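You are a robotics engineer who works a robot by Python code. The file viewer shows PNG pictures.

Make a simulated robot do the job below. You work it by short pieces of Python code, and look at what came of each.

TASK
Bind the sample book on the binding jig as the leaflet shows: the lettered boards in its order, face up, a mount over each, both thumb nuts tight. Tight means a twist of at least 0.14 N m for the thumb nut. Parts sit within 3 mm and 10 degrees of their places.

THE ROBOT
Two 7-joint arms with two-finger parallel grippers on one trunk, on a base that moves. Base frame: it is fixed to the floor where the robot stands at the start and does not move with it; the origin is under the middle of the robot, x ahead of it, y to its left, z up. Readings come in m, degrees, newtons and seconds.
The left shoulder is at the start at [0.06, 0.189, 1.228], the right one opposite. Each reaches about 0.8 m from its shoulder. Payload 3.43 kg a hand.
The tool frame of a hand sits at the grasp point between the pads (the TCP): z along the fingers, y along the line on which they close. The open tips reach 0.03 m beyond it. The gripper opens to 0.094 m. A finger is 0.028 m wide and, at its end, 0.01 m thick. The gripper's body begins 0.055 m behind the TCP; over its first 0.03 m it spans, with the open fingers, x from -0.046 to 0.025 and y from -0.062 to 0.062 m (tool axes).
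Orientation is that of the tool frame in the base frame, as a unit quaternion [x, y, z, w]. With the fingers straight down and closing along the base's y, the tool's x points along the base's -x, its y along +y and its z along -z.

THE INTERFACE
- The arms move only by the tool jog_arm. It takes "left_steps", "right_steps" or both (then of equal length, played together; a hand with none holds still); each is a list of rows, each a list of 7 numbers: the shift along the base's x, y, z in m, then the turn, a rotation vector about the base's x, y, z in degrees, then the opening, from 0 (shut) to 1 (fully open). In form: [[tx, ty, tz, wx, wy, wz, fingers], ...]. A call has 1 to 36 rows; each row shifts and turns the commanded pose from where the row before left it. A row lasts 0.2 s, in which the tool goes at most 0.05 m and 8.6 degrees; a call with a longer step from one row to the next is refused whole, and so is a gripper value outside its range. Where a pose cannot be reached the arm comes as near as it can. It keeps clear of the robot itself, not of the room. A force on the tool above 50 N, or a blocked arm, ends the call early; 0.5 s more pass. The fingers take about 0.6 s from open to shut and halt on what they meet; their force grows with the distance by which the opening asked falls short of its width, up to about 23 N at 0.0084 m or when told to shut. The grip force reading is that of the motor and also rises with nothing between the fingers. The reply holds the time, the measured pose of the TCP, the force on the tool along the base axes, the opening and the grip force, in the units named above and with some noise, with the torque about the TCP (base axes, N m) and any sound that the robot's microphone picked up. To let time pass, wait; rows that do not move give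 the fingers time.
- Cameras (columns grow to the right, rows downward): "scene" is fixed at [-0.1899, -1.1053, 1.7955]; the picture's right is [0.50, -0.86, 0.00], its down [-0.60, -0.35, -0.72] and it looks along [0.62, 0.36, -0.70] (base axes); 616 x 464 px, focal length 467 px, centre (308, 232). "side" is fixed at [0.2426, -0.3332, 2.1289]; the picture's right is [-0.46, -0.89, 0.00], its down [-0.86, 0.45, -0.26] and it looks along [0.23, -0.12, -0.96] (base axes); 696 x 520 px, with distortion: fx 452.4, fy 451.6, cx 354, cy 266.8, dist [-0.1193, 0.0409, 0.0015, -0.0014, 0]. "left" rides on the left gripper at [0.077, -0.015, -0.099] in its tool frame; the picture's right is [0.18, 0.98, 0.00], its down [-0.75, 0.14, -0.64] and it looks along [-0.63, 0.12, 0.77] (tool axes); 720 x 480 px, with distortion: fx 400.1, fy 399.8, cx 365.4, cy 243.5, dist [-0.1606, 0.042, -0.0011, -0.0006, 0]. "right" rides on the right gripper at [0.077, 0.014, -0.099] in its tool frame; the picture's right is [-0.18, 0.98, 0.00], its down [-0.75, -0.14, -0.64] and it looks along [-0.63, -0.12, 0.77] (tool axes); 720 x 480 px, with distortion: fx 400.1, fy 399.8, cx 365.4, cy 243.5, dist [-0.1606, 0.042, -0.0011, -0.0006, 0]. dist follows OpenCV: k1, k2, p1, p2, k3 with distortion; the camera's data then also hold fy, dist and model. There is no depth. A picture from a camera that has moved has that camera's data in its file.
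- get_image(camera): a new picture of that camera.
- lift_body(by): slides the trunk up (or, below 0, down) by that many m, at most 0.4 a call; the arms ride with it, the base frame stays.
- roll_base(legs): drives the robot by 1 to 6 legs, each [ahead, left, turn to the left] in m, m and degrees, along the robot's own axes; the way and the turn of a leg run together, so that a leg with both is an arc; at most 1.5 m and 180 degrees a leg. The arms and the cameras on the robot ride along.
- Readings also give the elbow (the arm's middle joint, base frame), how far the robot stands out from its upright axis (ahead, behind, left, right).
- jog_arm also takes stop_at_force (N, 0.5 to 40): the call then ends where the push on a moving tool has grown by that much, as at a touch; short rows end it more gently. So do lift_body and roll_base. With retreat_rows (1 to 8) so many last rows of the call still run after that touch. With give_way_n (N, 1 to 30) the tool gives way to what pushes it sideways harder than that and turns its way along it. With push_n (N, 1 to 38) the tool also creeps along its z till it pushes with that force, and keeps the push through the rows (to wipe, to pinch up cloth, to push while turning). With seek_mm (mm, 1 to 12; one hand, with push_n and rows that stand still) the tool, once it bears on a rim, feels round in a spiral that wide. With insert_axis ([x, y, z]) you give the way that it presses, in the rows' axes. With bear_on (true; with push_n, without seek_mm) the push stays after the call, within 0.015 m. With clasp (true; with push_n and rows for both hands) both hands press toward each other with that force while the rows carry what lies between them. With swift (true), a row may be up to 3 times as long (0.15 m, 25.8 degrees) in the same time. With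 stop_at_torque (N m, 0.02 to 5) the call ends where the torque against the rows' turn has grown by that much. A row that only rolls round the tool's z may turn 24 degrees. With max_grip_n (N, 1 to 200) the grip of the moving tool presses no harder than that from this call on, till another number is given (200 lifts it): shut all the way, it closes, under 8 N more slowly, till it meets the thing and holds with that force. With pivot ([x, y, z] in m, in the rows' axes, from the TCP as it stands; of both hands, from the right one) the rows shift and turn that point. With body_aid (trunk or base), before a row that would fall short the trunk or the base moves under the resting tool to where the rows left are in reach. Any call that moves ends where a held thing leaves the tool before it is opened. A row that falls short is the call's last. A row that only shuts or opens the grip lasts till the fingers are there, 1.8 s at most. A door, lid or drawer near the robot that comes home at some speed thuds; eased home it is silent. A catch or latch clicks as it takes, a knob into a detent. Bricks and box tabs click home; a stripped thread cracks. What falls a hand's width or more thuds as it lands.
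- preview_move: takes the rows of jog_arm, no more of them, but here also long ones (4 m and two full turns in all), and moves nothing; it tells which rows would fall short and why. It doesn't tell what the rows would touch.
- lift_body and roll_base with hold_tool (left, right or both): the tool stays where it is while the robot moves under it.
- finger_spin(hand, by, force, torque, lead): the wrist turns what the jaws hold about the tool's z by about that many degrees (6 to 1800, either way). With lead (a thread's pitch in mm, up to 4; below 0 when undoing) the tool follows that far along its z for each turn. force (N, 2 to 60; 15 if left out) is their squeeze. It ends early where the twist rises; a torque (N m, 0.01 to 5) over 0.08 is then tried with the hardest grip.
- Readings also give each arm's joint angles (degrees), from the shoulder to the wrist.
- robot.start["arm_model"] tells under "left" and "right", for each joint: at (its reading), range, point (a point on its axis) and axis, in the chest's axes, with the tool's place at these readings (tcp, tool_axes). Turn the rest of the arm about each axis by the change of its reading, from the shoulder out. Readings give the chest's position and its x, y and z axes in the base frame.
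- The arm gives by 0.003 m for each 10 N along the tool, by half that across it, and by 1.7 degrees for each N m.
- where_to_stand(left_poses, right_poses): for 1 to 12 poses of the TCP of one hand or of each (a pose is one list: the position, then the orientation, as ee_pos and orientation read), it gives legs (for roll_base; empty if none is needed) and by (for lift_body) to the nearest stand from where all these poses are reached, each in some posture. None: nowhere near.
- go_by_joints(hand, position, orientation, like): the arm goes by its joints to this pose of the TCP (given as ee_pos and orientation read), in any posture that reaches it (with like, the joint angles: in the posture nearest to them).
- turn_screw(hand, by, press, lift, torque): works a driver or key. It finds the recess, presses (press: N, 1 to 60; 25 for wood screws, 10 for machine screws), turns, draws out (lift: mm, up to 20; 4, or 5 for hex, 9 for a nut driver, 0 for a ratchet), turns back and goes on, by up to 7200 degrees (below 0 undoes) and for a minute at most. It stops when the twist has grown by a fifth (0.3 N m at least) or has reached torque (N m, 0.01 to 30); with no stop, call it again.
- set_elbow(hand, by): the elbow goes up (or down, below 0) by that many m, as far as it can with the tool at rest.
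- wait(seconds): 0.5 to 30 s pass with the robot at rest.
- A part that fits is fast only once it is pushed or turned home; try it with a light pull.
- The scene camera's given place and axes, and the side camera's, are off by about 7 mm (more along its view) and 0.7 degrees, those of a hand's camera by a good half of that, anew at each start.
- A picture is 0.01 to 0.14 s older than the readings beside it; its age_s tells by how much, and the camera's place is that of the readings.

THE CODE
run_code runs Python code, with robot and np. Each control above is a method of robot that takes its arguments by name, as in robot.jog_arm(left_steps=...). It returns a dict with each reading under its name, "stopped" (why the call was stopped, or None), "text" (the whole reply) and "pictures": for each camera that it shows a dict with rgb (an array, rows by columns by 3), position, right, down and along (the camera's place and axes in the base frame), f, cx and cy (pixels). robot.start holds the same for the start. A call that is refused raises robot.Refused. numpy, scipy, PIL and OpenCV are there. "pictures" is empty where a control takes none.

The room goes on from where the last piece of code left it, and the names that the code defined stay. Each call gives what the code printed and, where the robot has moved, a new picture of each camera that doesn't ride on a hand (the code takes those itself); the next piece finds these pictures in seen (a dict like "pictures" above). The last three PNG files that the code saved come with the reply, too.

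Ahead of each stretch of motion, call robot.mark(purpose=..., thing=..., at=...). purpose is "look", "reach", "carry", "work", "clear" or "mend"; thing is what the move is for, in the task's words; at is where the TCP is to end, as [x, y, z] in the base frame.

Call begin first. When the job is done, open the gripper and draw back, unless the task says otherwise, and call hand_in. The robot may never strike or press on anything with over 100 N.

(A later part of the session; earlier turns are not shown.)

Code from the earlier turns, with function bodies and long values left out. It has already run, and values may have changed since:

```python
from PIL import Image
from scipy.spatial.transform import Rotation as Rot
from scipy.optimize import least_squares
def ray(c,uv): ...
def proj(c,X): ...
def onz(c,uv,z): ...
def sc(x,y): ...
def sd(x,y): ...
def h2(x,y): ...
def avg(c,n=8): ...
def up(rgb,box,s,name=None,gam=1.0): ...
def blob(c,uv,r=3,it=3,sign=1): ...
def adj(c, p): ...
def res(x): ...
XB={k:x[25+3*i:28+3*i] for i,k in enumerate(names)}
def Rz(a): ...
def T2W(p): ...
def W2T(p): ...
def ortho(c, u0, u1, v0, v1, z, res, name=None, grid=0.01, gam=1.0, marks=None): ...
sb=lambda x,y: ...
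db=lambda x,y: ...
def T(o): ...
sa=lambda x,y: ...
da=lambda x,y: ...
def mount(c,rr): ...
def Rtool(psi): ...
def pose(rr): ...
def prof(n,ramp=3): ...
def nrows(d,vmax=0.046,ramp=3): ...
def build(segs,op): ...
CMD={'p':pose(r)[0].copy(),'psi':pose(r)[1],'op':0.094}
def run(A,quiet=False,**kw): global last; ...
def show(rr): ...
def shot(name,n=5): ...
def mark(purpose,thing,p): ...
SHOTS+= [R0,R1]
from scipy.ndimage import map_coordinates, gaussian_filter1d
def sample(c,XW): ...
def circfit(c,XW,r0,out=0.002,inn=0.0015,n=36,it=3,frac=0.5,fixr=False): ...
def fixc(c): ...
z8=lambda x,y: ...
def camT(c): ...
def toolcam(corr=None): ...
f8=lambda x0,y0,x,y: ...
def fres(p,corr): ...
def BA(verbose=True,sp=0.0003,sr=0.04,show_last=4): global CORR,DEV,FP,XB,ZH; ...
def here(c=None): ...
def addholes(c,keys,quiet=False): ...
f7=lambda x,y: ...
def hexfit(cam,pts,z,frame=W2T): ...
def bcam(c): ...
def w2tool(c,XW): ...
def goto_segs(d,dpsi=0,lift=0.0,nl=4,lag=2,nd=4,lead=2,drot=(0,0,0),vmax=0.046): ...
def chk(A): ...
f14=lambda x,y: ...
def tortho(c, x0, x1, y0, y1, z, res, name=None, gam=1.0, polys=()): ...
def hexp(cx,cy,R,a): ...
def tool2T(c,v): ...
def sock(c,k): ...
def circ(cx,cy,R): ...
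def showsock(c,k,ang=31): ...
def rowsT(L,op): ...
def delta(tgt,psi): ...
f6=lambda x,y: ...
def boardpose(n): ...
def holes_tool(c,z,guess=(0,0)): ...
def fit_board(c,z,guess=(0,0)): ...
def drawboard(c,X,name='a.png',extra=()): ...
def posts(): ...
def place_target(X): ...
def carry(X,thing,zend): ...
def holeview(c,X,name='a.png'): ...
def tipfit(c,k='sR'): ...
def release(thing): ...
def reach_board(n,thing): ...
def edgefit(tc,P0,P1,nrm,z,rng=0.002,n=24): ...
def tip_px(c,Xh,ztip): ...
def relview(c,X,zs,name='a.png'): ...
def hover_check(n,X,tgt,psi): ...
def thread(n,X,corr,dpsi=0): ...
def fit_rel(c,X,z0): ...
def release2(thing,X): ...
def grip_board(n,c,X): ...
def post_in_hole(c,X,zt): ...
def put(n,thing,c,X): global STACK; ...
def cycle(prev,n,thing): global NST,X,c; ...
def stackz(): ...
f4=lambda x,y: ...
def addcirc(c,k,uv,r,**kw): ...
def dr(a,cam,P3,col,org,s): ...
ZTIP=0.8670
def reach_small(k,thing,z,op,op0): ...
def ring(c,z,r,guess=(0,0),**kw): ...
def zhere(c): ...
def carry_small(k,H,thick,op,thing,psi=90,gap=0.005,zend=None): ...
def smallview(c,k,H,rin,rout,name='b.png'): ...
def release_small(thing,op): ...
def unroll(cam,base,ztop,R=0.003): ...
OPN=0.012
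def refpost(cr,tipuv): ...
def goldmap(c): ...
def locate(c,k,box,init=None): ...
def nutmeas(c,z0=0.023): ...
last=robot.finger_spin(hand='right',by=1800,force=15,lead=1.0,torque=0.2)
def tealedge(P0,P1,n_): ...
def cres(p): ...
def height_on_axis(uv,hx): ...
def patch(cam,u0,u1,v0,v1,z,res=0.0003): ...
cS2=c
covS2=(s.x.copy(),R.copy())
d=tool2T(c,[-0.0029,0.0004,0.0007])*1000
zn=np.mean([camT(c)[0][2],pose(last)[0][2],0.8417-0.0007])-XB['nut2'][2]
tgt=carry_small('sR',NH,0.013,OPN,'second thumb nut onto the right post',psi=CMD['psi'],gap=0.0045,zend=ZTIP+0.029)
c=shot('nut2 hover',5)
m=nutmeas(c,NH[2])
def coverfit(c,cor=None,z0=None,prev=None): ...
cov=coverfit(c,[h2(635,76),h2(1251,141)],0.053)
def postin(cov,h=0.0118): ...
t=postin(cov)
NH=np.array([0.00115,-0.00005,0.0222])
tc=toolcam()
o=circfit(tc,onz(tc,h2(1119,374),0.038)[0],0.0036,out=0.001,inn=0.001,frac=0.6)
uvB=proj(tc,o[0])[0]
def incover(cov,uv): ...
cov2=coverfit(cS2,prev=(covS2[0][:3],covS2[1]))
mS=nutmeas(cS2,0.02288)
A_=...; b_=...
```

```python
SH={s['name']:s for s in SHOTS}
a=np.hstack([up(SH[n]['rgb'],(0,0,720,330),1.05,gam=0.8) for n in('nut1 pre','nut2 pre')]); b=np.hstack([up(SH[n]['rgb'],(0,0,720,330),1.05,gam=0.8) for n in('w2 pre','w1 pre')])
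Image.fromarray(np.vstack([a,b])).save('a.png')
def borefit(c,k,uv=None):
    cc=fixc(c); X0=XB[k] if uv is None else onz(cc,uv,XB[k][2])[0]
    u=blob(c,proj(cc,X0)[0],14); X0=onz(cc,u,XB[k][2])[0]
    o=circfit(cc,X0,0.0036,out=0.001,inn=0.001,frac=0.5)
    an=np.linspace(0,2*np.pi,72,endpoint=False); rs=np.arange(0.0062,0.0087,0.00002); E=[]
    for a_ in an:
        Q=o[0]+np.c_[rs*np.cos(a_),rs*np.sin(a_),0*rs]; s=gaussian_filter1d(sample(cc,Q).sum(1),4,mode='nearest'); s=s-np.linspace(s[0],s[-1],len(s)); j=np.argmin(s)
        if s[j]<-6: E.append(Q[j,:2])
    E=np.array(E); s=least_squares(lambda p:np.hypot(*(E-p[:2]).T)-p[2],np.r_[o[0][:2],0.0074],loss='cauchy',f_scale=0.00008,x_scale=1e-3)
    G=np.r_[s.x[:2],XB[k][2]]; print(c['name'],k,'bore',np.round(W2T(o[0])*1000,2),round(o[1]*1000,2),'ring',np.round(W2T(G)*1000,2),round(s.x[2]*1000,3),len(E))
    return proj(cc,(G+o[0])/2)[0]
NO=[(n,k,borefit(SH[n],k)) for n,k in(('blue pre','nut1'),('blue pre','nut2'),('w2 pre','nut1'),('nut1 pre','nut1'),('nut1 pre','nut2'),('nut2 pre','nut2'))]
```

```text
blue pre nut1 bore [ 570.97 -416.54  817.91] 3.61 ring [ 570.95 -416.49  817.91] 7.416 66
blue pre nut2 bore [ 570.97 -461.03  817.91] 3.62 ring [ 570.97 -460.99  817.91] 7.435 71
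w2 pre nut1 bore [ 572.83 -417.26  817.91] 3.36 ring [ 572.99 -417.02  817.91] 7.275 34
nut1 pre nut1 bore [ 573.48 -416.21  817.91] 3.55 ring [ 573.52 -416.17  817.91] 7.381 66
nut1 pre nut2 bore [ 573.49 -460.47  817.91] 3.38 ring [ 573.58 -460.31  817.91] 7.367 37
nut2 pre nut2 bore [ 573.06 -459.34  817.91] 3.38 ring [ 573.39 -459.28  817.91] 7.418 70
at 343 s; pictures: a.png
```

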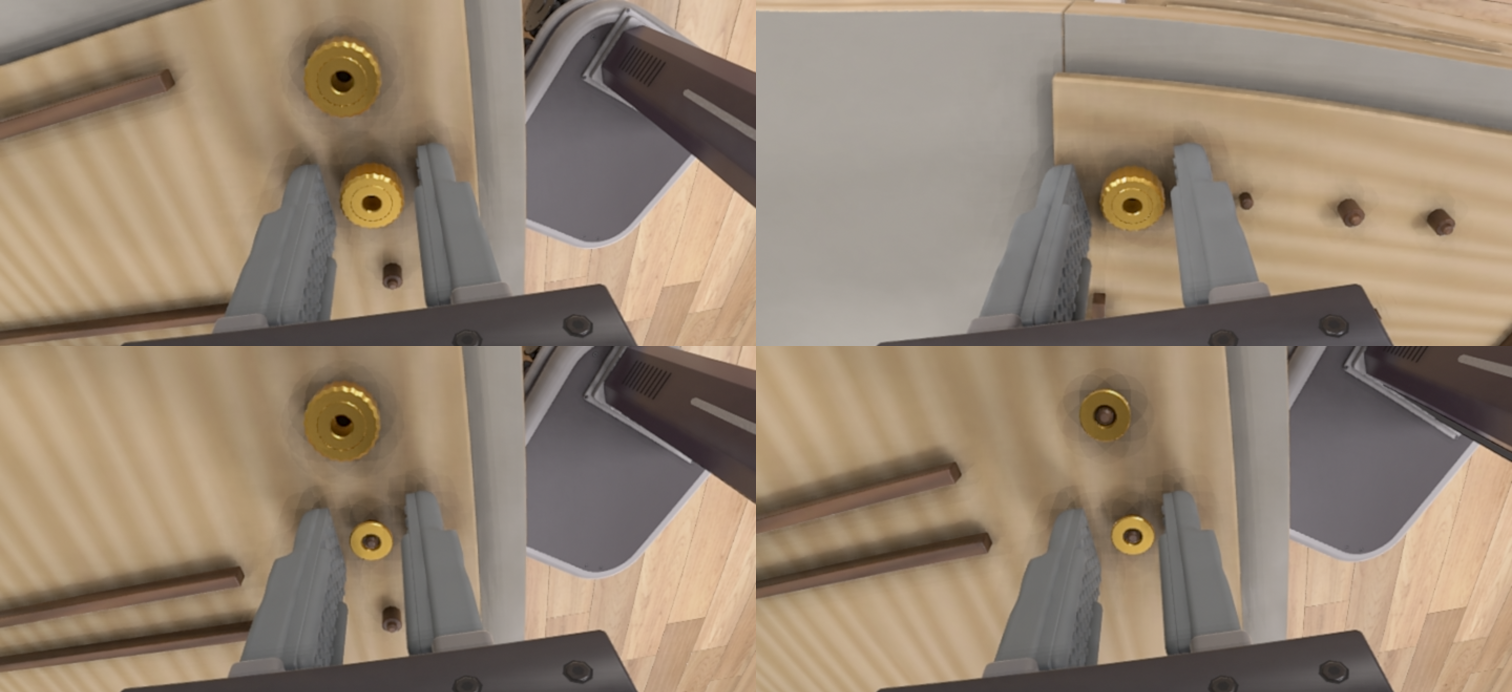

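```python
covA=(covS2[0][:3],covS2[1])
A_=np.zeros((3,3));b_=np.zeros(3)
for cv_,uv in((cov,uvB),(covA,proj(tc,np.r_[mS[2][:2],0.02288])[0])):
    o_,v=incover(cv_,uv); M=np.eye(3)-np.outer(v,v); A_+=M; b_+=M@o_
    print('  at 16 mm:',(o_+v*(-0.016-o_[2])/v[2])*1000)
print('left nut top in cover frame',np.linalg.solve(A_,b_)*1000)
o_,v=incover(covA,h2(283,349)); PC=o_+v*(-0.0118-o_[2])/v[2]; print('right tip in cover frame',PC*1000)
PC=(PC+[0.020,0.048,-0.0118])/2
NH=onz(toolcam(),proj(toolcam(),[0.00115,-0.00005,0.0222]),0.0209)[0]; print(NH*1000)
t=cov[0]+cov[1]@PC; d=tool2T(c,t-NH)*1000; print('to go',d)
run(rowsT([(0.8*d[0],0.8*d[1],-2.2),(0,0,0),(0,0,0)],OPN)); c=shot('nut2 hover2',5)
cov=coverfit(c,prev=(cov[0]-[-0.0018,0.0014,0.0022],cov[1])); t=cov[0]+cov[1]@PC; print('post',t*1000,'to go',tool2T(c,t-NH)*1000)
```

```text
at 16 mm: [104.7139  47.862  -16.    ]
  at 16 mm: [103.8711  48.0955 -16.    ]
left nut top in cover frame [103.8783  47.168  -17.36  ]
right tip in cover frame [ 20.4046  47.586  -11.8   ]
[ 1.9492  0.14   20.9   ]
to go [  1.3891   2.4489 -18.9396]
t 343.3 stop None | p [679.6464 194.7014 904.9   ] psi 15.57 tilt [-0.07 -0.14] | cmd [681.6451 195.2088 904.5   ] 15.47 | F [ 0.6  0.1 -0.5] op 0.0204 gf 19.9
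    ["right joints allow a turn about the tool's z of: [140.0, -200.0]"]
cover tilt [-0.01 -0.28] err 0.079
post [ 1.4272 -0.4968 37.6449] to go [  0.6502  -0.5188 -16.7445]
at 343 s; pictures: scene, side
```

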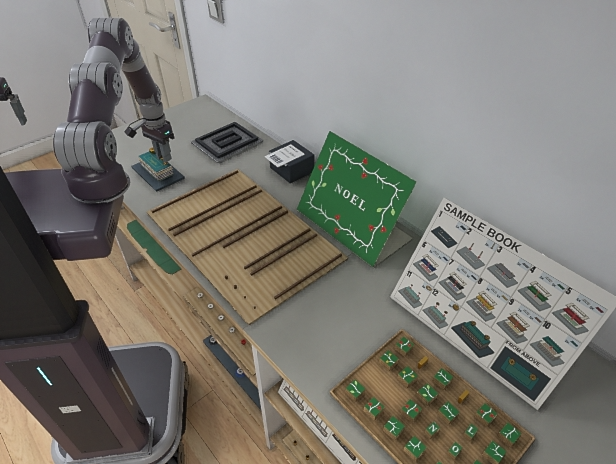

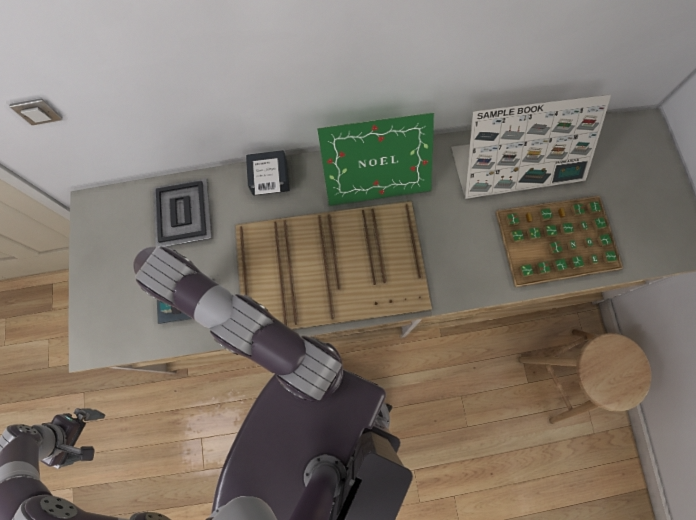

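```python
run(rowsT([(0.4,-0.3,-1.3)]+[(0,0,-1.3)]*9,OPN),stop_at_force=3); c=shot('nut2 touch',5)
zc=(camT(c)[0][2]+pose(last)[0][2])/2; zp=(camT(SHOTS[-2])[0][2]+pose(SHOTS[-2]['rr'])[0][2])/2
cov=coverfit(c,prev=(cov[0]-[0,0,zp-zc],cov[1])); t=cov[0]+cov[1]@PC; print('post',t*1000,'to go',tool2T(c,t-NH)*1000,last['right_ft_torque'])
m=nutmeas(c,NH[2]); print(np.round(m[0]*1000,2),round(m[1]*1000,3),np.round(m[2]*1000,3),m[3])
up(c['rgb'],(270,110,450,260),6,'a.png',gam=0.8);
```

```text
t 345.7 stop stopped in row 9 (right hand): the force on the tool changed by as much as was asked; the commanded pose now lies on the row's line, as far along as the tool got | p [681.0668 193.4042 896.8   ] psi 15.57 tilt [-0.11 -0.03] | cmd [682.0451 194.9088 891.5   ] 15.47 | F [-1.   0.4  0.2] op 0.0204 gf 19.8
    ["right joints allow a turn about the tool's z of: [140.0, -200.0]", "stopped in row 9 (right hand): the force on the tool changed by as much as was asked; the commanded pose now lies on the row's line, as far along as the tool got"]
cover tilt [-0.   -0.22] err 0.07
post [ 1.9701  0.369  29.3889] to go [-0.1055  0.2095 -8.4888] [0.01, 0.02, 0.01]
[ 1.87  0.11 20.9 ] 3.593 [1.896 0.12  7.346] 45
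at 346 s; pictures: scene, side, a.png
```

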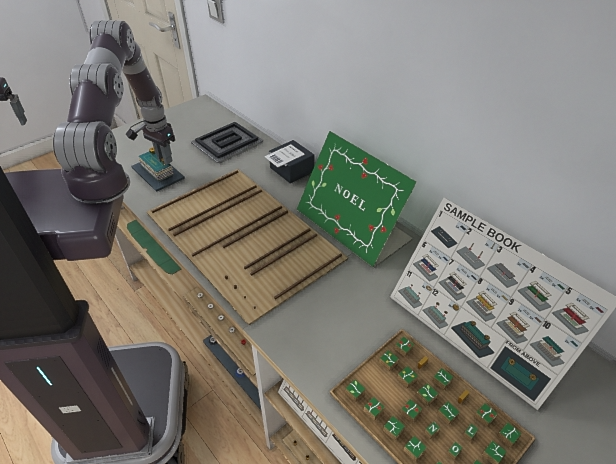

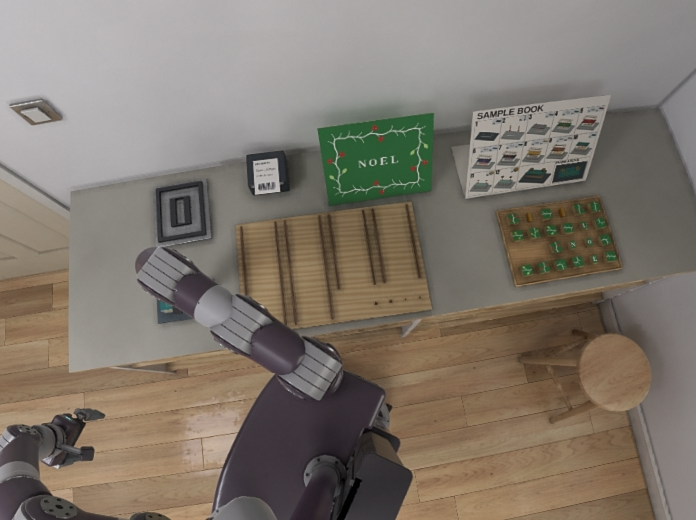

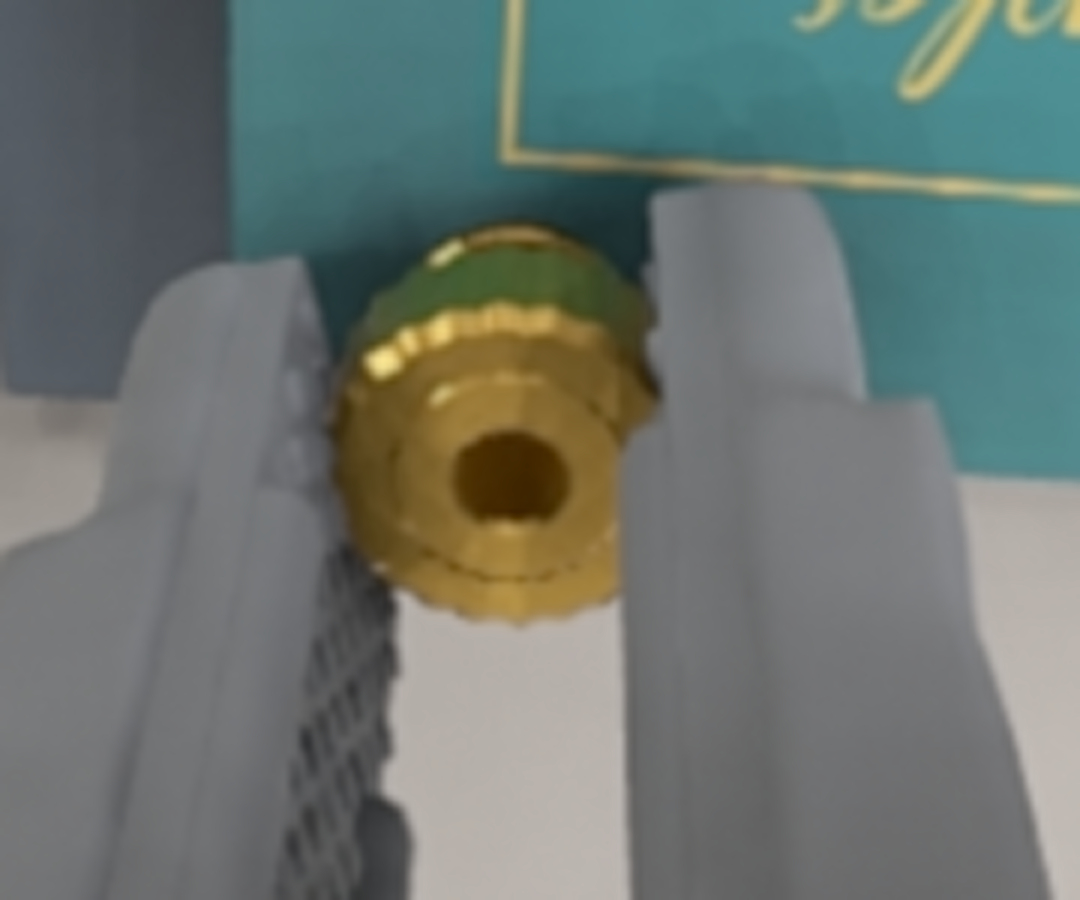

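```python
mark('work','second thumb nut',W2T(last['right_ee_pos'])-[0,0,0.0043])
offT=tool2T(c,[0.0014,0.0004,0]); piv=T2W(offT); piv[2]=0
w=prof(18,2); A=np.zeros((18,7)); A[:,5]=-w*130; A[:,2]=-w*0.0009; A[:,6]=OPN/0.094; print(np.abs(A[:,5]).max())
rr=run(A,pivot=piv.tolist(),stop_at_torque=0.12); c=shot('nut2 s0',4); print(rr['right_ft_torque'],camT(c))
m=nutmeas(c,NH[2]); print(np.round(m[0]*1000,2),round(m[1]*1000,3),np.round(m[2]*1000,3),m[3])
up(c['rgb'],(0,0,720,480),1.5,'a.png',gam=0.8);
```

```text
7.937410925271744
t 349.7 stop None | p [678.1006 193.0857 895.6   ] psi -114.61 tilt [-0.08 -0.08] | cmd [682.0451 194.9088 890.6   ] -114.53 | F [-0.5 -0.7  5.3] op 0.0204 gf 20.3
    ["right joints allow a turn about the tool's z of: [10.0, -330.0]"]
[0.02, 0.03, 0.01] (array([0.6795, 0.1916, 0.896 ]), np.float64(-114.52529593004907), array([ 0.0851, -0.0654]))
[ 1.76  0.13 20.9 ] 3.6 [1.776 0.059 7.297] 50
at 350 s; pictures: scene, side, a.png
```

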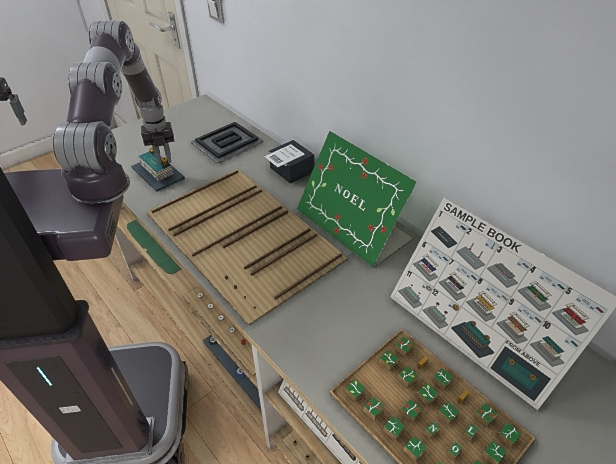

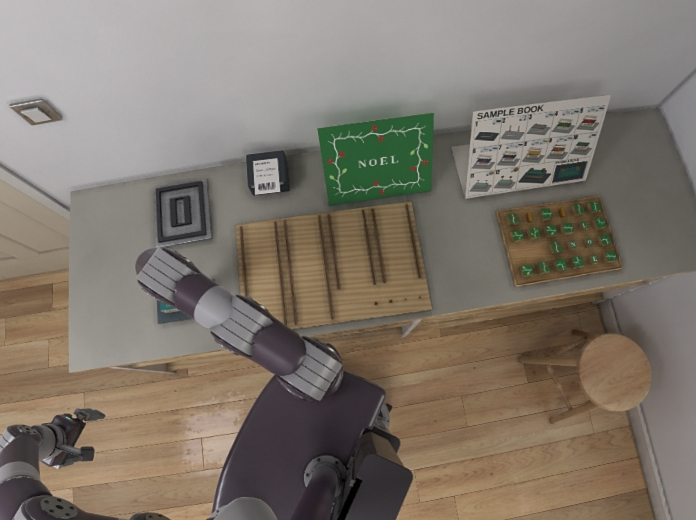

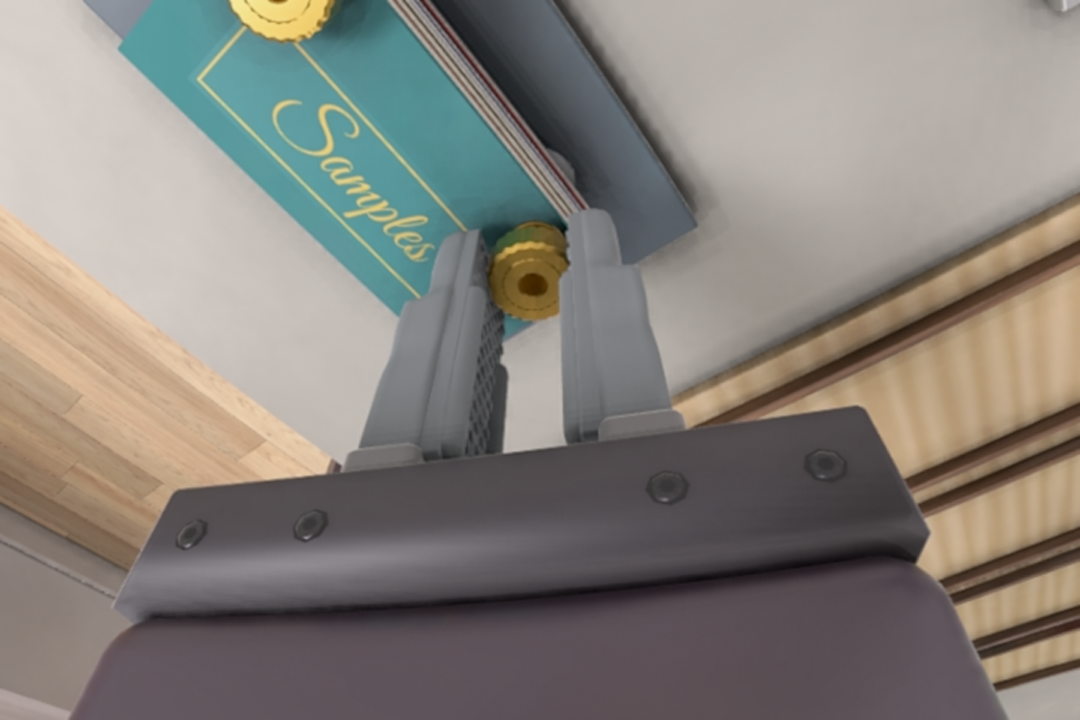

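```python
print(pose(last))
print(last['text'])
```

```text
(array([0.6781, 0.1931, 0.8956]), np.float64(-114.61040304743722), array([-0.0845, -0.0775]))
t: 349.7
left_ee_pos: [0.4272, 0.2696, 1.0894]
left_orientation: [-0.32, 0.947, 0.0, -0.001]
left_ft_force: [-0.2, -0.4, 0.0]
left_ft_torque: [0.0, 0.02, -0.02]
left_opening: 0.094
left_gripper_force: 0.0
left_joint angles: [-2.0, 36.7, -5.7, 106.1, -0.1, 42.9, 2.1]
left_elbow: [0.2544, 0.1465, 1.4693]
right_ee_pos: [0.7035, -0.0468, 0.8956]
right_orientation: [0.921, 0.388, -0.001, 0.0]
right_ft_force: [-0.7, -0.5, 5.3]
right_ft_torque: [0.02, 0.03, 0.01]
right_opening: 0.0204
right_gripper_force: 20.3
right_joint angles: [7.2, 62.7, 2.6, 89.6, -0.3, 25.1, 164.7]
right_elbow: [0.5778, -0.1203, 1.332]
right joints allow a turn about the tool's z of: [10.0, -330.0]
trunk travel left (down, up): [-0.797, 0.193]
robot x, y, heading: [0.1538, -0.1581, 37.6]
stands out: [0.609, 0.233, 0.257, 0.296]
chest position: [0.1551, -0.1574, 1.2247]
chest axes: [[0.7947, 0.607, -0.0018], [-0.607, 0.7947, 0.0], [0.0014, 0.0011, 1.0]]
at 350 s; pictures: none, as the robot has not moved
```

```python
c=SHOTS[-1]; print(c['name'])
d=tool2T(c,[0.0013,0.00035,0]); print(d)
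print(here(c))
d[2]=0
A=build([(2,21,d,140)],[(0,0.031),(22,0.031)])
print(np.round(A,4))
chk(A)
```

```text
nut2 s0
[0.0009 0.001  0.    ]
(array([0.6791, 0.1921, 0.8959]), np.float64(-114.5508280652655), array([ 0.0342, -0.069 ]))
[[0.     0.     0.     0.     0.     0.     0.3298]
 [0.     0.     0.     0.     0.     0.     0.3298]
 [0.     0.     0.     0.     0.     1.3035 0.3298]
 [0.     0.     0.     0.     0.     4.8145 0.3298]
 [0.0001 0.     0.     0.     0.     7.2218 0.3298]
 [0.0001 0.     0.     0.     0.     7.5547 0.3298]
 [0.0001 0.     0.     0.     0.     7.5547 0.3298]
 [0.0001 0.     0.     0.     0.     7.5547 0.3298]
 [0.0001 0.     0.     0.     0.     7.5547 0.3298]
 [0.0001 0.     0.     0.     0.     7.5547 0.3298]
 [0.0001 0.     0.     0.     0.     7.5547 0.3298]
 [0.0001 0.     0.     0.     0.     7.5547 0.3298]
 [0.0001 0.     0.     0.     0.     7.5547 0.3298]
 [0.0001 0.     0.     0.     0.     7.5547 0.3298]
 [0.0001 0.     0.     0.     0.     7.5547 0.3298]
 [0.0001 0.     0.     0.     0.     7.5547 0.3298]
 [0.0001 0.     0.     0.     0.     7.5547 0.3298]
 [0.0001 0.     0.     0.     0.     7.5547 0.3298]
 [0.0001 0.     0.     0.     0.     7.5547 0.3298]
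 [0.0001 0.     0.     0.     0.     7.5547 0.3298]
 [0.0001 0.     0.     0.     0.     7.2218 0.3298]
 [0.     0.     0.     0.     0.     4.8145 0.3298]
 [0.     0.     0.     0.     0.     1.3035 0.3298]]
at 350 s; pictures: scene, side
```

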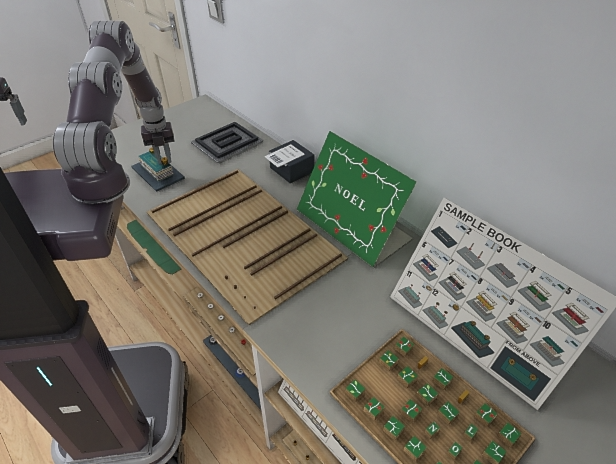

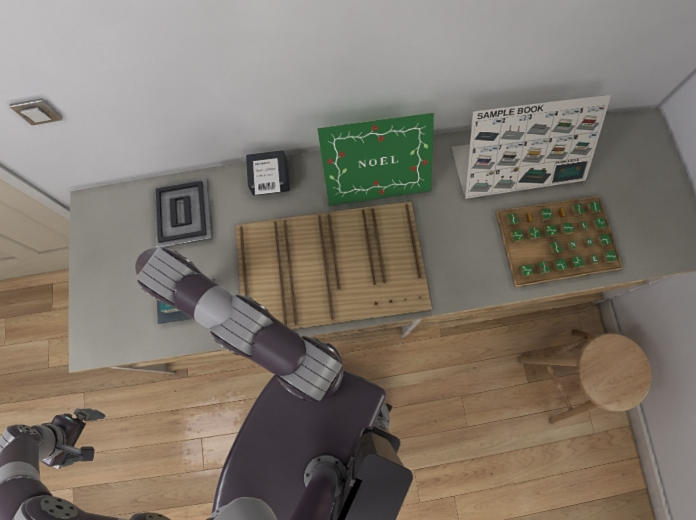

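```python
mark('work','second thumb nut',np.array([0.6798,0.1931,0.895]))
rr=run(A)
c=shot('nut2 s1'); print(here(c))
print(nutmeas(c,0.021))
Image.fromarray(np.clip(c['rgb'],0,255).astype(np.uint8)).save('/tmp/n2s1.png')
```

```text
t 355.3 stop None | p [680.5763 192.6975 895.4   ] psi 25.20 tilt [-0.12 -0.3 ] | cmd [682.9031 195.9462 890.6   ] 25.47 | F [ 0.3 -0.3  0.4] op 0.0307 gf 0.1
    ["right joints allow a turn about the tool's z of: [150.0, -190.0]"]
(array([0.681 , 0.1932, 0.8946]), np.float64(25.29631963044526), array([-0.0423, -0.2891]))
(array([-0.0003,  0.0019,  0.021 ]), np.float64(0.0036220545041616976), array([-0.0002,  0.0019,  0.0075]), 55)
at 355 s; pictures: scene, side, n2s1.png
```

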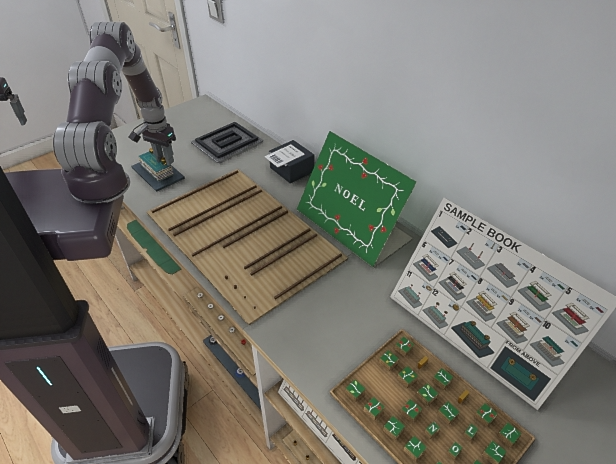

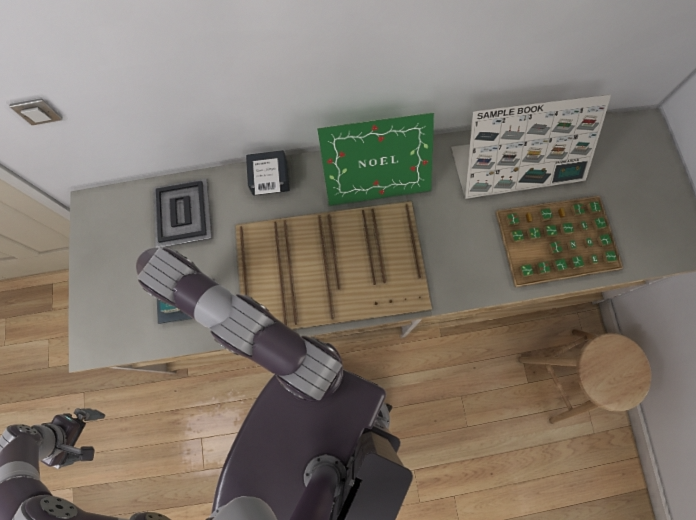

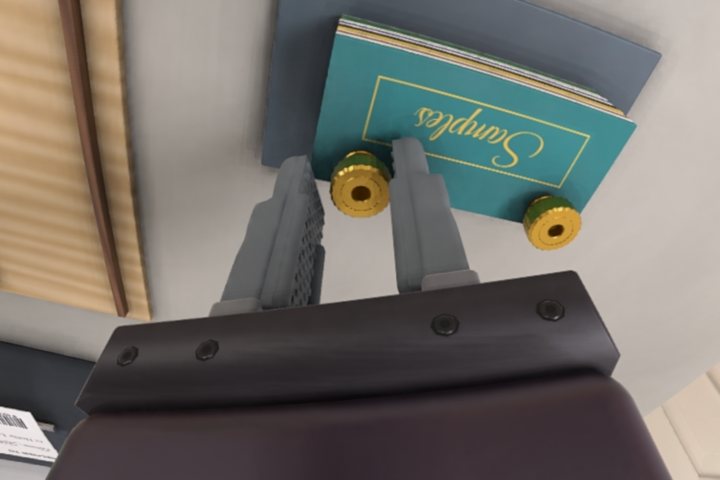

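```python
np.set_printoptions(precision=5,suppress=True)
for s in SHOTS[-14:]:
    print(s['name'],np.round(camT(s)[0]*1000,1),np.round(camT(s)[1],1),np.round(camT(s)[2],2), np.round(pose(s['rr'])[0]*1000,1), s['rr']['right_opening'], s['rr']['right_ft_force'])
print(nutmeas(SHOTS[-2],0.021)); print(nutmeas(SHOTS[-1],0.021))
up(SHOTS[-1]['rgb'],(260,110,460,260),5,'a.png')
up(SHOTS[-2]['rgb'],(260,110,460,260),5,'b.png')
```

```text
nut1 pre [ 572.7 -417.   840.4] 90.1 [-0.19 -0.01] [ 572.  -415.5  841. ] 0.0342 [0.4, 0.2, 0.7]
nut1 grip [ 572.2 -416.6  840.5] 89.9 [-0.11  0.04] [ 573.1 -415.5  840.8] 0.0219 [0.4, 0.6, 0.2]
nut1 hover [676.2 276.2 903.2] 90.0 [-0.14 -0.09] [675.9 277.3 903.7] 0.0219 [0.2, 0.7, -0.1]
nut1 hover2 [677.5 276.5 903. ] 90.0 [-0.09 -0.02] [676.8 277.4 903.7] 0.0219 [0.2, 0.6, -1.2]
nut1 touch [677.  276.6 898. ] 89.9 [-0.12 -0.08] [678.6 277.3 895.6] 0.0219 [0.2, -1.5, 2.3]
nut1 s1 [679.  277.9 893.7] -90.5 [-0.47 -0.34] [677.9 277.  895. ] 0.0349 [-0.8, -0.1, 1.3]
nut1 s2 [680.  280.3 891.3] 15.4 [-0.79 -0.6 ] [678.8 278.5 892.9] 0.0349 [-1.0, -0.2, -0.4]
nut2 pre [ 570.9 -460.3  841.4] 15.6 [-0.15 -0.09] [ 570.9 -460.9  842. ] 0.0349 [-0.3, 1.2, 0.9]
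nut2 grip [ 574.8 -458.2  838.4] 15.7 [-0.33 -0.03] [ 573.2 -459.9  840. ] 0.0204 [-1.0, 0.1, -1.3]
nut2 hover [679.3 191.8 906.5] 15.7 [-0.04 -0.01] [679.4 191.8 908.6] 0.0204 [-0.1, 0.4, -0.5]
nut2 hover2 [680.3 195.1 903.7] 15.6 [-0.08 -0.16] [679.6 194.7 904.9] 0.0204 [0.6, -0.1, -0.5]
nut2 touch [680.4 193.3 896.9] 15.5 [-0.16 -0.04] [681.1 193.4 896.8] 0.0204 [-0.8, 0.7, 0.2]
nut2 s0 [679.5 191.6 896. ] -114.5 [ 0.09 -0.07] [678.1 193.1 895.6] 0.0204 [-0.7, -0.5, 5.3]
nut2 s1 [681.2 193.4 894.2] 25.3 [-0.01 -0.28] [680.6 192.7 895.4] 0.0307 [0.2, -0.4, 0.4]
(array([0.00168, 0.00011, 0.021  ]), np.float64(0.003627249083113906), array([0.00172, 0.00005, 0.0073 ]), 51)
(array([-0.00029,  0.00188,  0.021  ]), np.float64(0.0036220545041616976), array([-0.00024,  0.00188,  0.0075 ]), 55)
at 355 s; pictures: a.png, b.png
```

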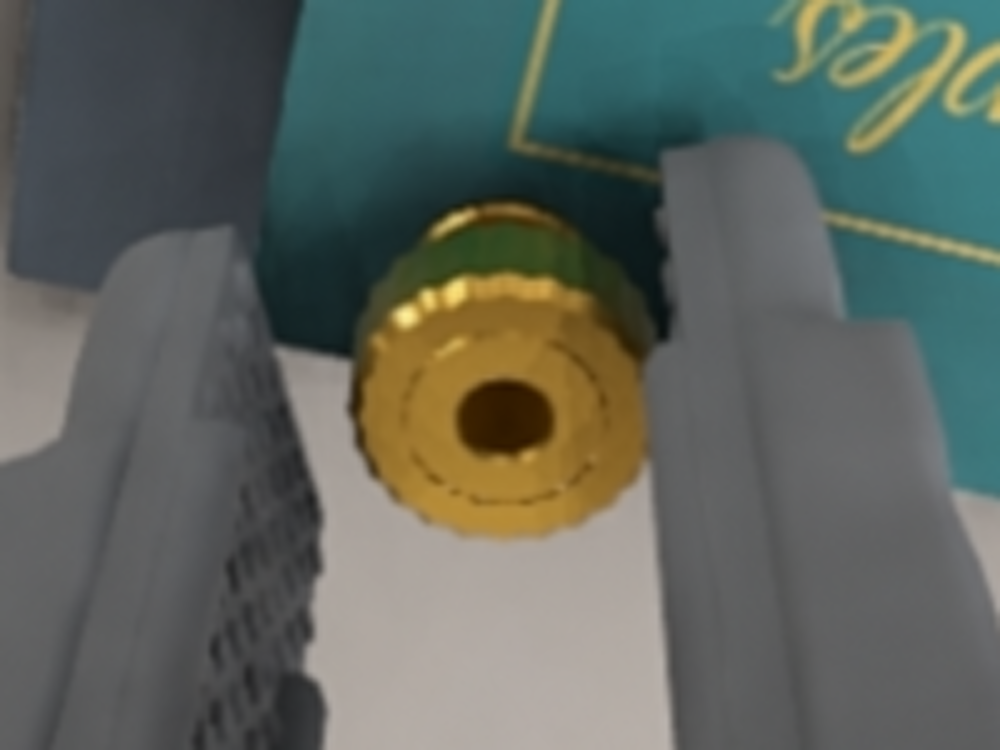

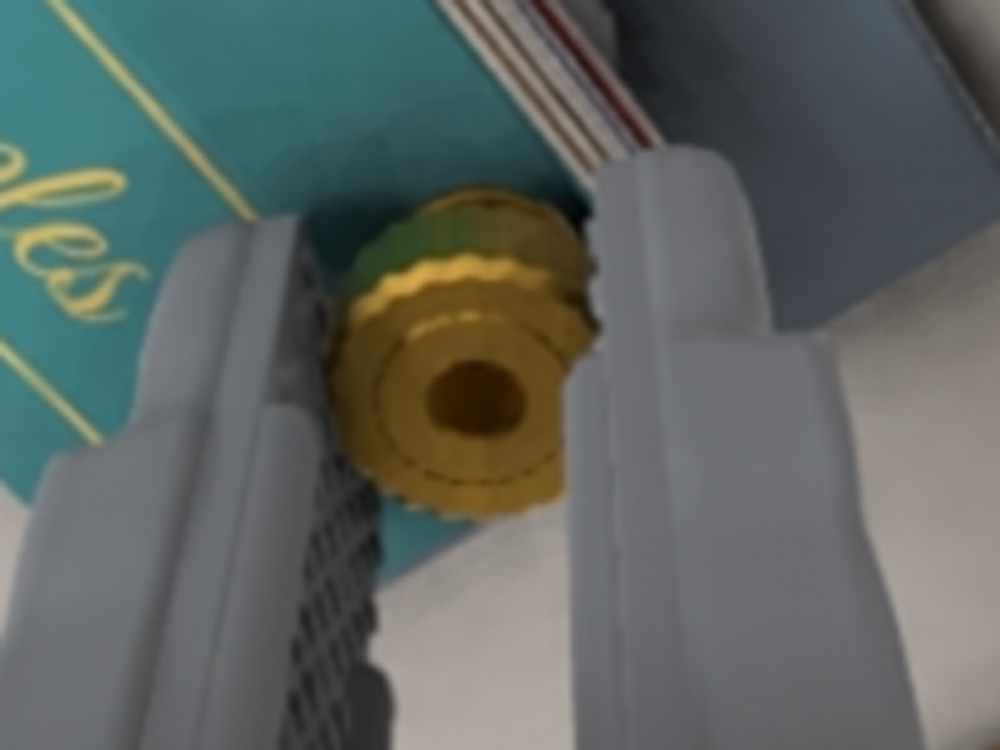

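```python
c=SHOTS[-1]
for s in SHOTS[-9:-7]:
    try: print(s['name'],nutmeas(s,0.019))
    except Exception as e: print(s['name'],e)
cor=np.array([[336,35],[636,124]],float)
try:
    O,R0=coverfit(c,cor,0.039); print(O,R0)
except Exception as e: print('err',e)
tc=toolcam(); tc['rgb']=c['rgb']
def nutm(c,px,z):
    tc=toolcam(); tc['rgb']=c['rgb']
    X=onz(tc,np.array([px],float),z)[0]
    o=circfit(tc,X,0.0036,out=0.001,inn=0.001,frac=0.6)
    an=np.linspace(0,2*np.pi,72,endpoint=False); rs=np.arange(0.0062,0.0085,0.00002); E=[]
    for a_ in an:
        Q=o[0]+np.c_[rs*np.cos(a_),rs*np.sin(a_),0*rs]; s=gaussian_filter1d(sample(tc,Q).sum(1),4,mode='nearest'); s=s-np.linspace(s[0],s[-1],len(s)); k=np.argmin(s)
        if s[k]<-6: E.append(Q[k,:2])
    E=np.array(E); s=least_squares(lambda p:np.hypot(*(E-p[:2]).T)-p[2],np.r_[o[0][:2],0.0073],loss='cauchy',f_scale=0.00008,x_scale=1e-3)
    return o[0],o[1],s.x,len(E)
for z in (0.018,0.019,0.020,0.021,0.022,0.023,0.024):
    a=nutm(c,(361,193),z); b=nutm(c,(555,231),z)
    print(z,'R',a[2]*1000,np.round(((np.r_[a[2][:2],z]-O)@R0)*1000,1),'L',b[2]*1000,np.round(((np.r_[b[2][:2],z]-O)@R0)*1000,1))
```

```text
nut1 s1 (array([ 0.00102, -0.00069,  0.019  ]), np.float64(0.0054359356466619525), array([ 0.00208, -0.00033,  0.00725]), 20)
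nut1 s2 (array([ 0.0028 , -0.00008,  0.019  ]), np.float64(0.003320033372667675), array([ 0.00251, -0.00009,  0.00731]), 68)
cover tilt [-0.08  0.09] err 0.047
[0.05343 0.0026  0.03925] [[-0.41066 -0.91179 -0.0014 ]
 [ 0.91178 -0.41067  0.00165]
 [-0.00208 -0.0006   1.     ]]
0.018 R [1.65472 2.27988 7.31773] [ 21.   47.4 -21.2] L [-29.27667  76.31703   7.04479] [101.2  45.2 -21. ]
0.019 R [1.02278 2.14547 7.38314] [ 21.1  48.  -20.2] L [-30.15992  76.78398   7.10199] [102.   45.8 -20. ]
0.02 R [0.39394 2.0114  7.44021] [ 21.3  48.6 -19.2] L [-31.04985  77.2566    7.15602] [102.8  46.4 -19. ]
0.021 R [-0.24171  1.88163  7.50077] [ 21.4  49.2 -18.2] L [-31.93613  77.736     7.21263] [103.6  47.  -18. ]
0.022 R [-0.87601  1.75049  7.55667] [ 21.6  49.9 -17.2] L [-32.81874  78.20689   7.27193] [104.4  47.6 -17. ]
0.023 R [-1.51141  1.61781  7.61407] [ 21.7  50.5 -16.2] L [-33.70712  78.6858    7.32518] [105.2  48.2 -16. ]
0.024 R [-2.14303  1.48334  7.67601] [ 21.8  51.1 -15.2] L [-34.58841  79.15098   7.38029] [106.   48.8 -15. ]
at 355 s; pictures: none, as the robot has not moved
```

```python
d=tool2T(c,[0.0012,0.0022,0]); d[2]=0.0008; print(d)
A=build([(0,2,d,0)],[(0,0.031),(2,0.031)])
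rr=run(A)
c=shot('nut2 s1b'); print(here(c))
O,R0=coverfit(c,prev=(O-np.array([0.0012,0.0022,-0.0008]),R0)); print(O)
for z in (0.018,0.019,0.020):
    a=nutm(c,proj(toolcam(),np.array([[0.0005,0,0.0186]]))[0],z); print(z,a[2]*1000,a[3])
up(c['rgb'],(260,110,460,260),5,'a.png')
```

```text
[-0.00203  0.00147  0.0008 ]
t 356.0 stop None | p [677.36596 194.84078 895.6    ] psi 25.09 tilt [-0.12 -0.3 ] | cmd [680.87706 197.42101 891.4    ] 25.47 | F [ 0.8 -0.2  0.6] op 0.0307 gf 0.1
    ["right joints allow a turn about the tool's z of: [150.0, -190.0]"]
(array([0.67811, 0.19495, 0.89557]), np.float64(25.183227230844018), array([-0.12112, -0.24297]))
cover tilt [-0.11  0.02] err 0.056
[ 0.0525  -0.00024  0.03997]
0.018 [ 1.16261 -0.30418  7.22177] 65
0.019 [ 0.52705 -0.45985  7.28393] 64
0.02 [-0.11497 -0.61101  7.33953] 61
at 356 s; pictures: scene, side, a.png
```

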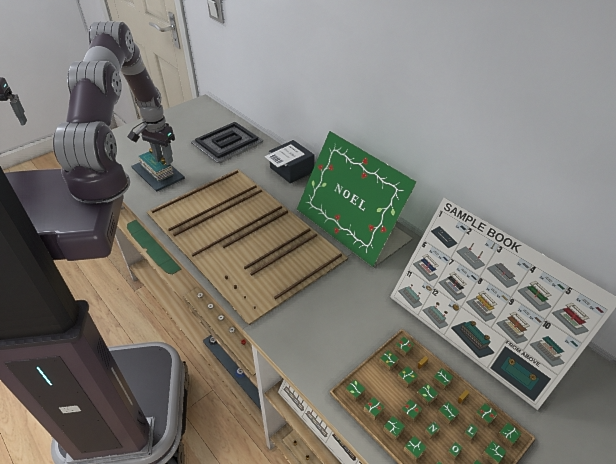

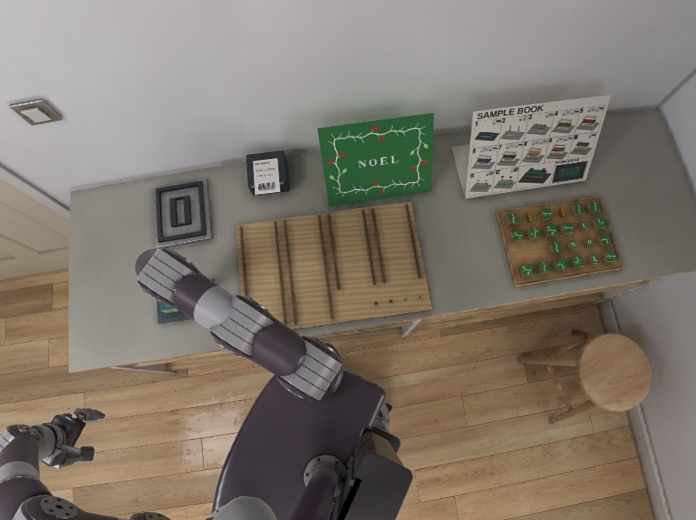

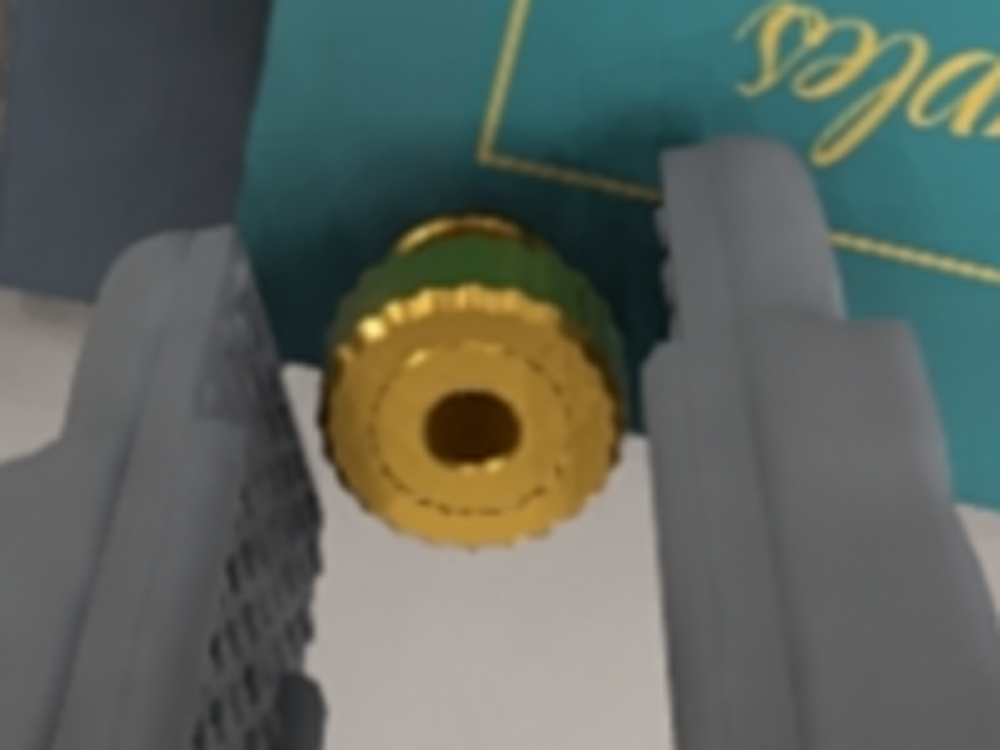

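```python
mark('work','second thumb nut',np.array([0.678,0.195,0.8915]))
last=robot.finger_spin(hand='right',by=1800,force=15,lead=1.0,torque=0.2)
print(last['text'])
c=shot('nut2 s2'); print(here(c))
Image.fromarray(np.clip(c['rgb'],0,255).astype(np.uint8)).save('n2s2.png')
```

```text
t: 417.9
left_ee_pos: [0.4276, 0.2696, 1.0893]
left_orientation: [-0.32, 0.947, 0.001, -0.001]
left_ft_force: [0.8, -0.1, -0.6]
left_mean force: [0.05, -0.16, 0.4]
left_ft_torque: [-0.03, 0.02, -0.02]
left_opening: 0.094
left_gripper_force: 0.1
left_joint angles: [-2.1, 36.7, -5.7, 106.2, -0.1, 42.9, 2.1]
left_elbow: [0.2544, 0.1465, 1.4693]
right_ee_pos: [0.7043, -0.0464, 0.8929]
right_orientation: [0.886, 0.463, 0.003, -0.006]
right_ft_force: [-0.1, -0.8, 0.9]
right_mean force: [-0.14, 0.22, -0.13]
right_ft_torque: [-0.02, -0.02, 0.01]
right_opening: 0.0327
right_gripper_force: 0.1
right_joint angles: [7.5, 51.6, 26.8, 73.2, 1.2, 27.9, 153.8]
right_elbow: [0.5639, -0.1285, 1.3198]
trunk travel left (down, up): [-0.797, 0.193]
robot x, y, heading: [0.1538, -0.1581, 37.6]
stands out: [0.608, 0.233, 0.256, 0.3]
chest position: [0.1542, -0.1566, 1.224]
chest axes: [[0.7947, 0.607, -0.0023], [-0.607, 0.7947, 0.0002], [0.0019, 0.0012, 1.0]]
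fingers rolled: 1210.0
strokes: 8
(array([0.68001, 0.19317, 0.89171]), np.float64(-105.26508431461988), array([-0.20998,  0.73113]))
at 418 s; pictures: scene, side, n2s2.png
```

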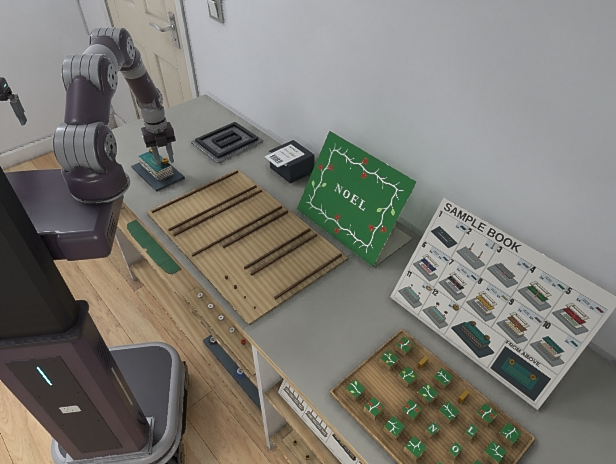

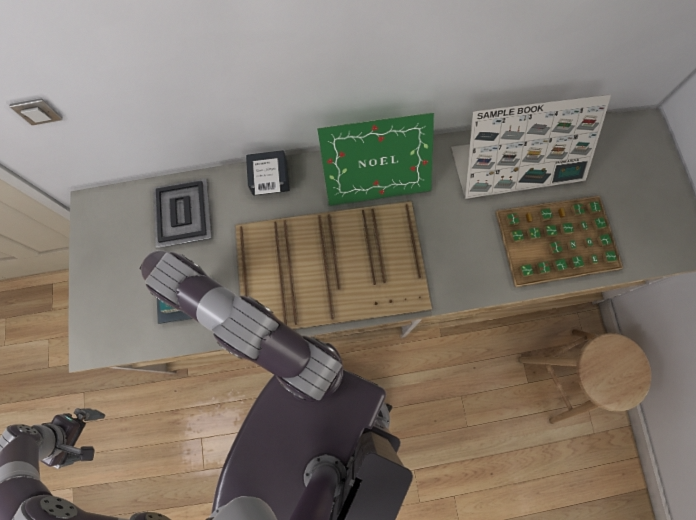

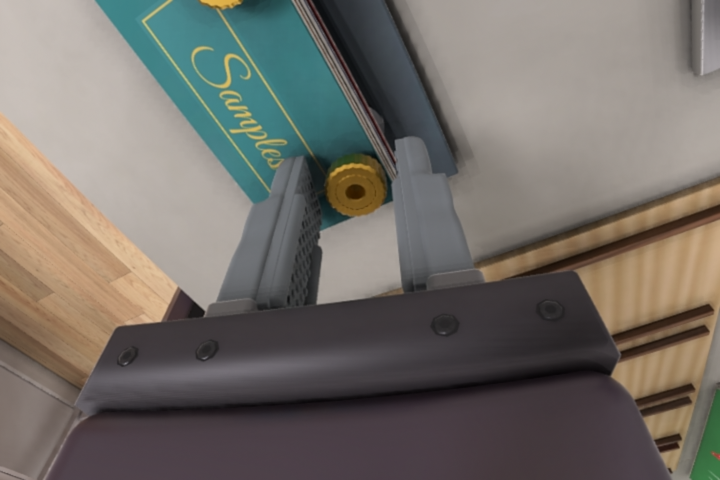

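```python
print(last['stopped'])
for z in (0.017,0.018,0.019,0.020,0.021):
    a=nutm(c,(355,191),z); print(z,a[2]*1000,a[3])
up(c['rgb'],(260,110,460,260),5,'a.png',0.8)
```

```text
None
0.017 [3.16359 0.62161 7.09536] 52
0.018 [2.5369  0.47237 7.15385] 51
0.019 [1.91298 0.3271  7.21135] 51
0.02 [1.28506 0.17865 7.27213] 51
0.021 [0.66308 0.03084 7.33087] 51
at 418 s; pictures: a.png
```

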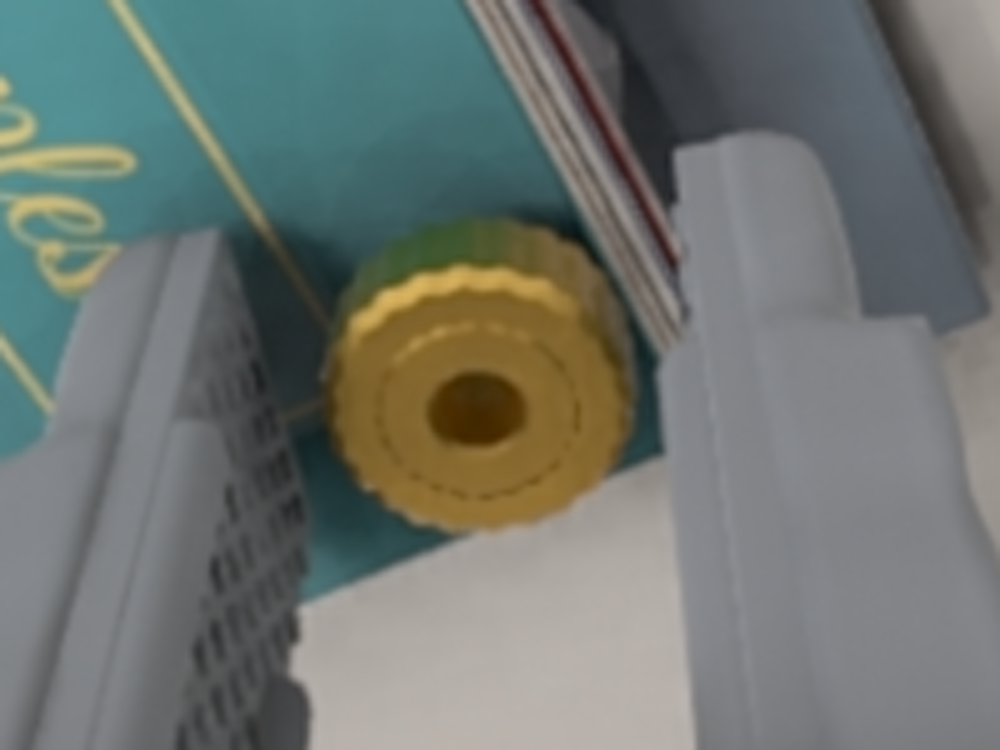

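```python
last=robot.finger_spin(hand='right',by=900,force=15,lead=1.0,torque=0.2)
print(last['stopped']); print(last['text'])
c=shot('nut2 s3'); print(here(c))
Image.fromarray(np.clip(c['rgb'],0,255).astype(np.uint8)).save('n2s3.png')
```

```text
the twist at the wrist rose to the torque asked for
t: 449.1
left_ee_pos: [0.4276, 0.2697, 1.0893]
left_orientation: [-0.32, 0.947, 0.001, -0.001]
left_ft_force: [-0.3, -0.8, -0.5]
left_mean force: [-0.05, -0.06, 0.14]
left_ft_torque: [0.02, -0.01, -0.01]
left_opening: 0.094
left_gripper_force: 0.1
left_joint angles: [-2.0, 36.7, -5.7, 106.2, -0.1, 42.9, 2.1]
left_elbow: [0.2544, 0.1465, 1.4693]
right_ee_pos: [0.7049, -0.0456, 0.893]
right_orientation: [0.105, 0.994, 0.0, 0.001]
right_ft_force: [-0.5, -0.6, -0.5]
right_mean force: [-0.02, -0.14, 0.21]
right_ft_torque: [0.03, -0.02, -0.02]
right_opening: 0.0329
right_gripper_force: 0.1
right_joint angles: [7.2, 51.1, 28.7, 71.2, -0.1, 28.8, 42.3]
right_elbow: [0.5618, -0.1276, 1.3202]
trunk travel left (down, up): [-0.797, 0.193]
robot x, y, heading: [0.1538, -0.1581, 37.6]
stands out: [0.559, 0.233, 0.256, 0.296]
chest position: [0.1542, -0.1566, 1.224]
chest axes: [[0.7947, 0.607, -0.0023], [-0.607, 0.7947, 0.0002], [0.0019, 0.0012, 1.0]]
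fingers rolled: 304.0
strokes: 4
stopped: the twist at the wrist rose to the torque asked for
(array([0.68029, 0.19423, 0.89211]), np.float64(7.60069891386887), array([-0.00297,  0.04441]))
at 449 s; pictures: scene, side, n2s3.png
```

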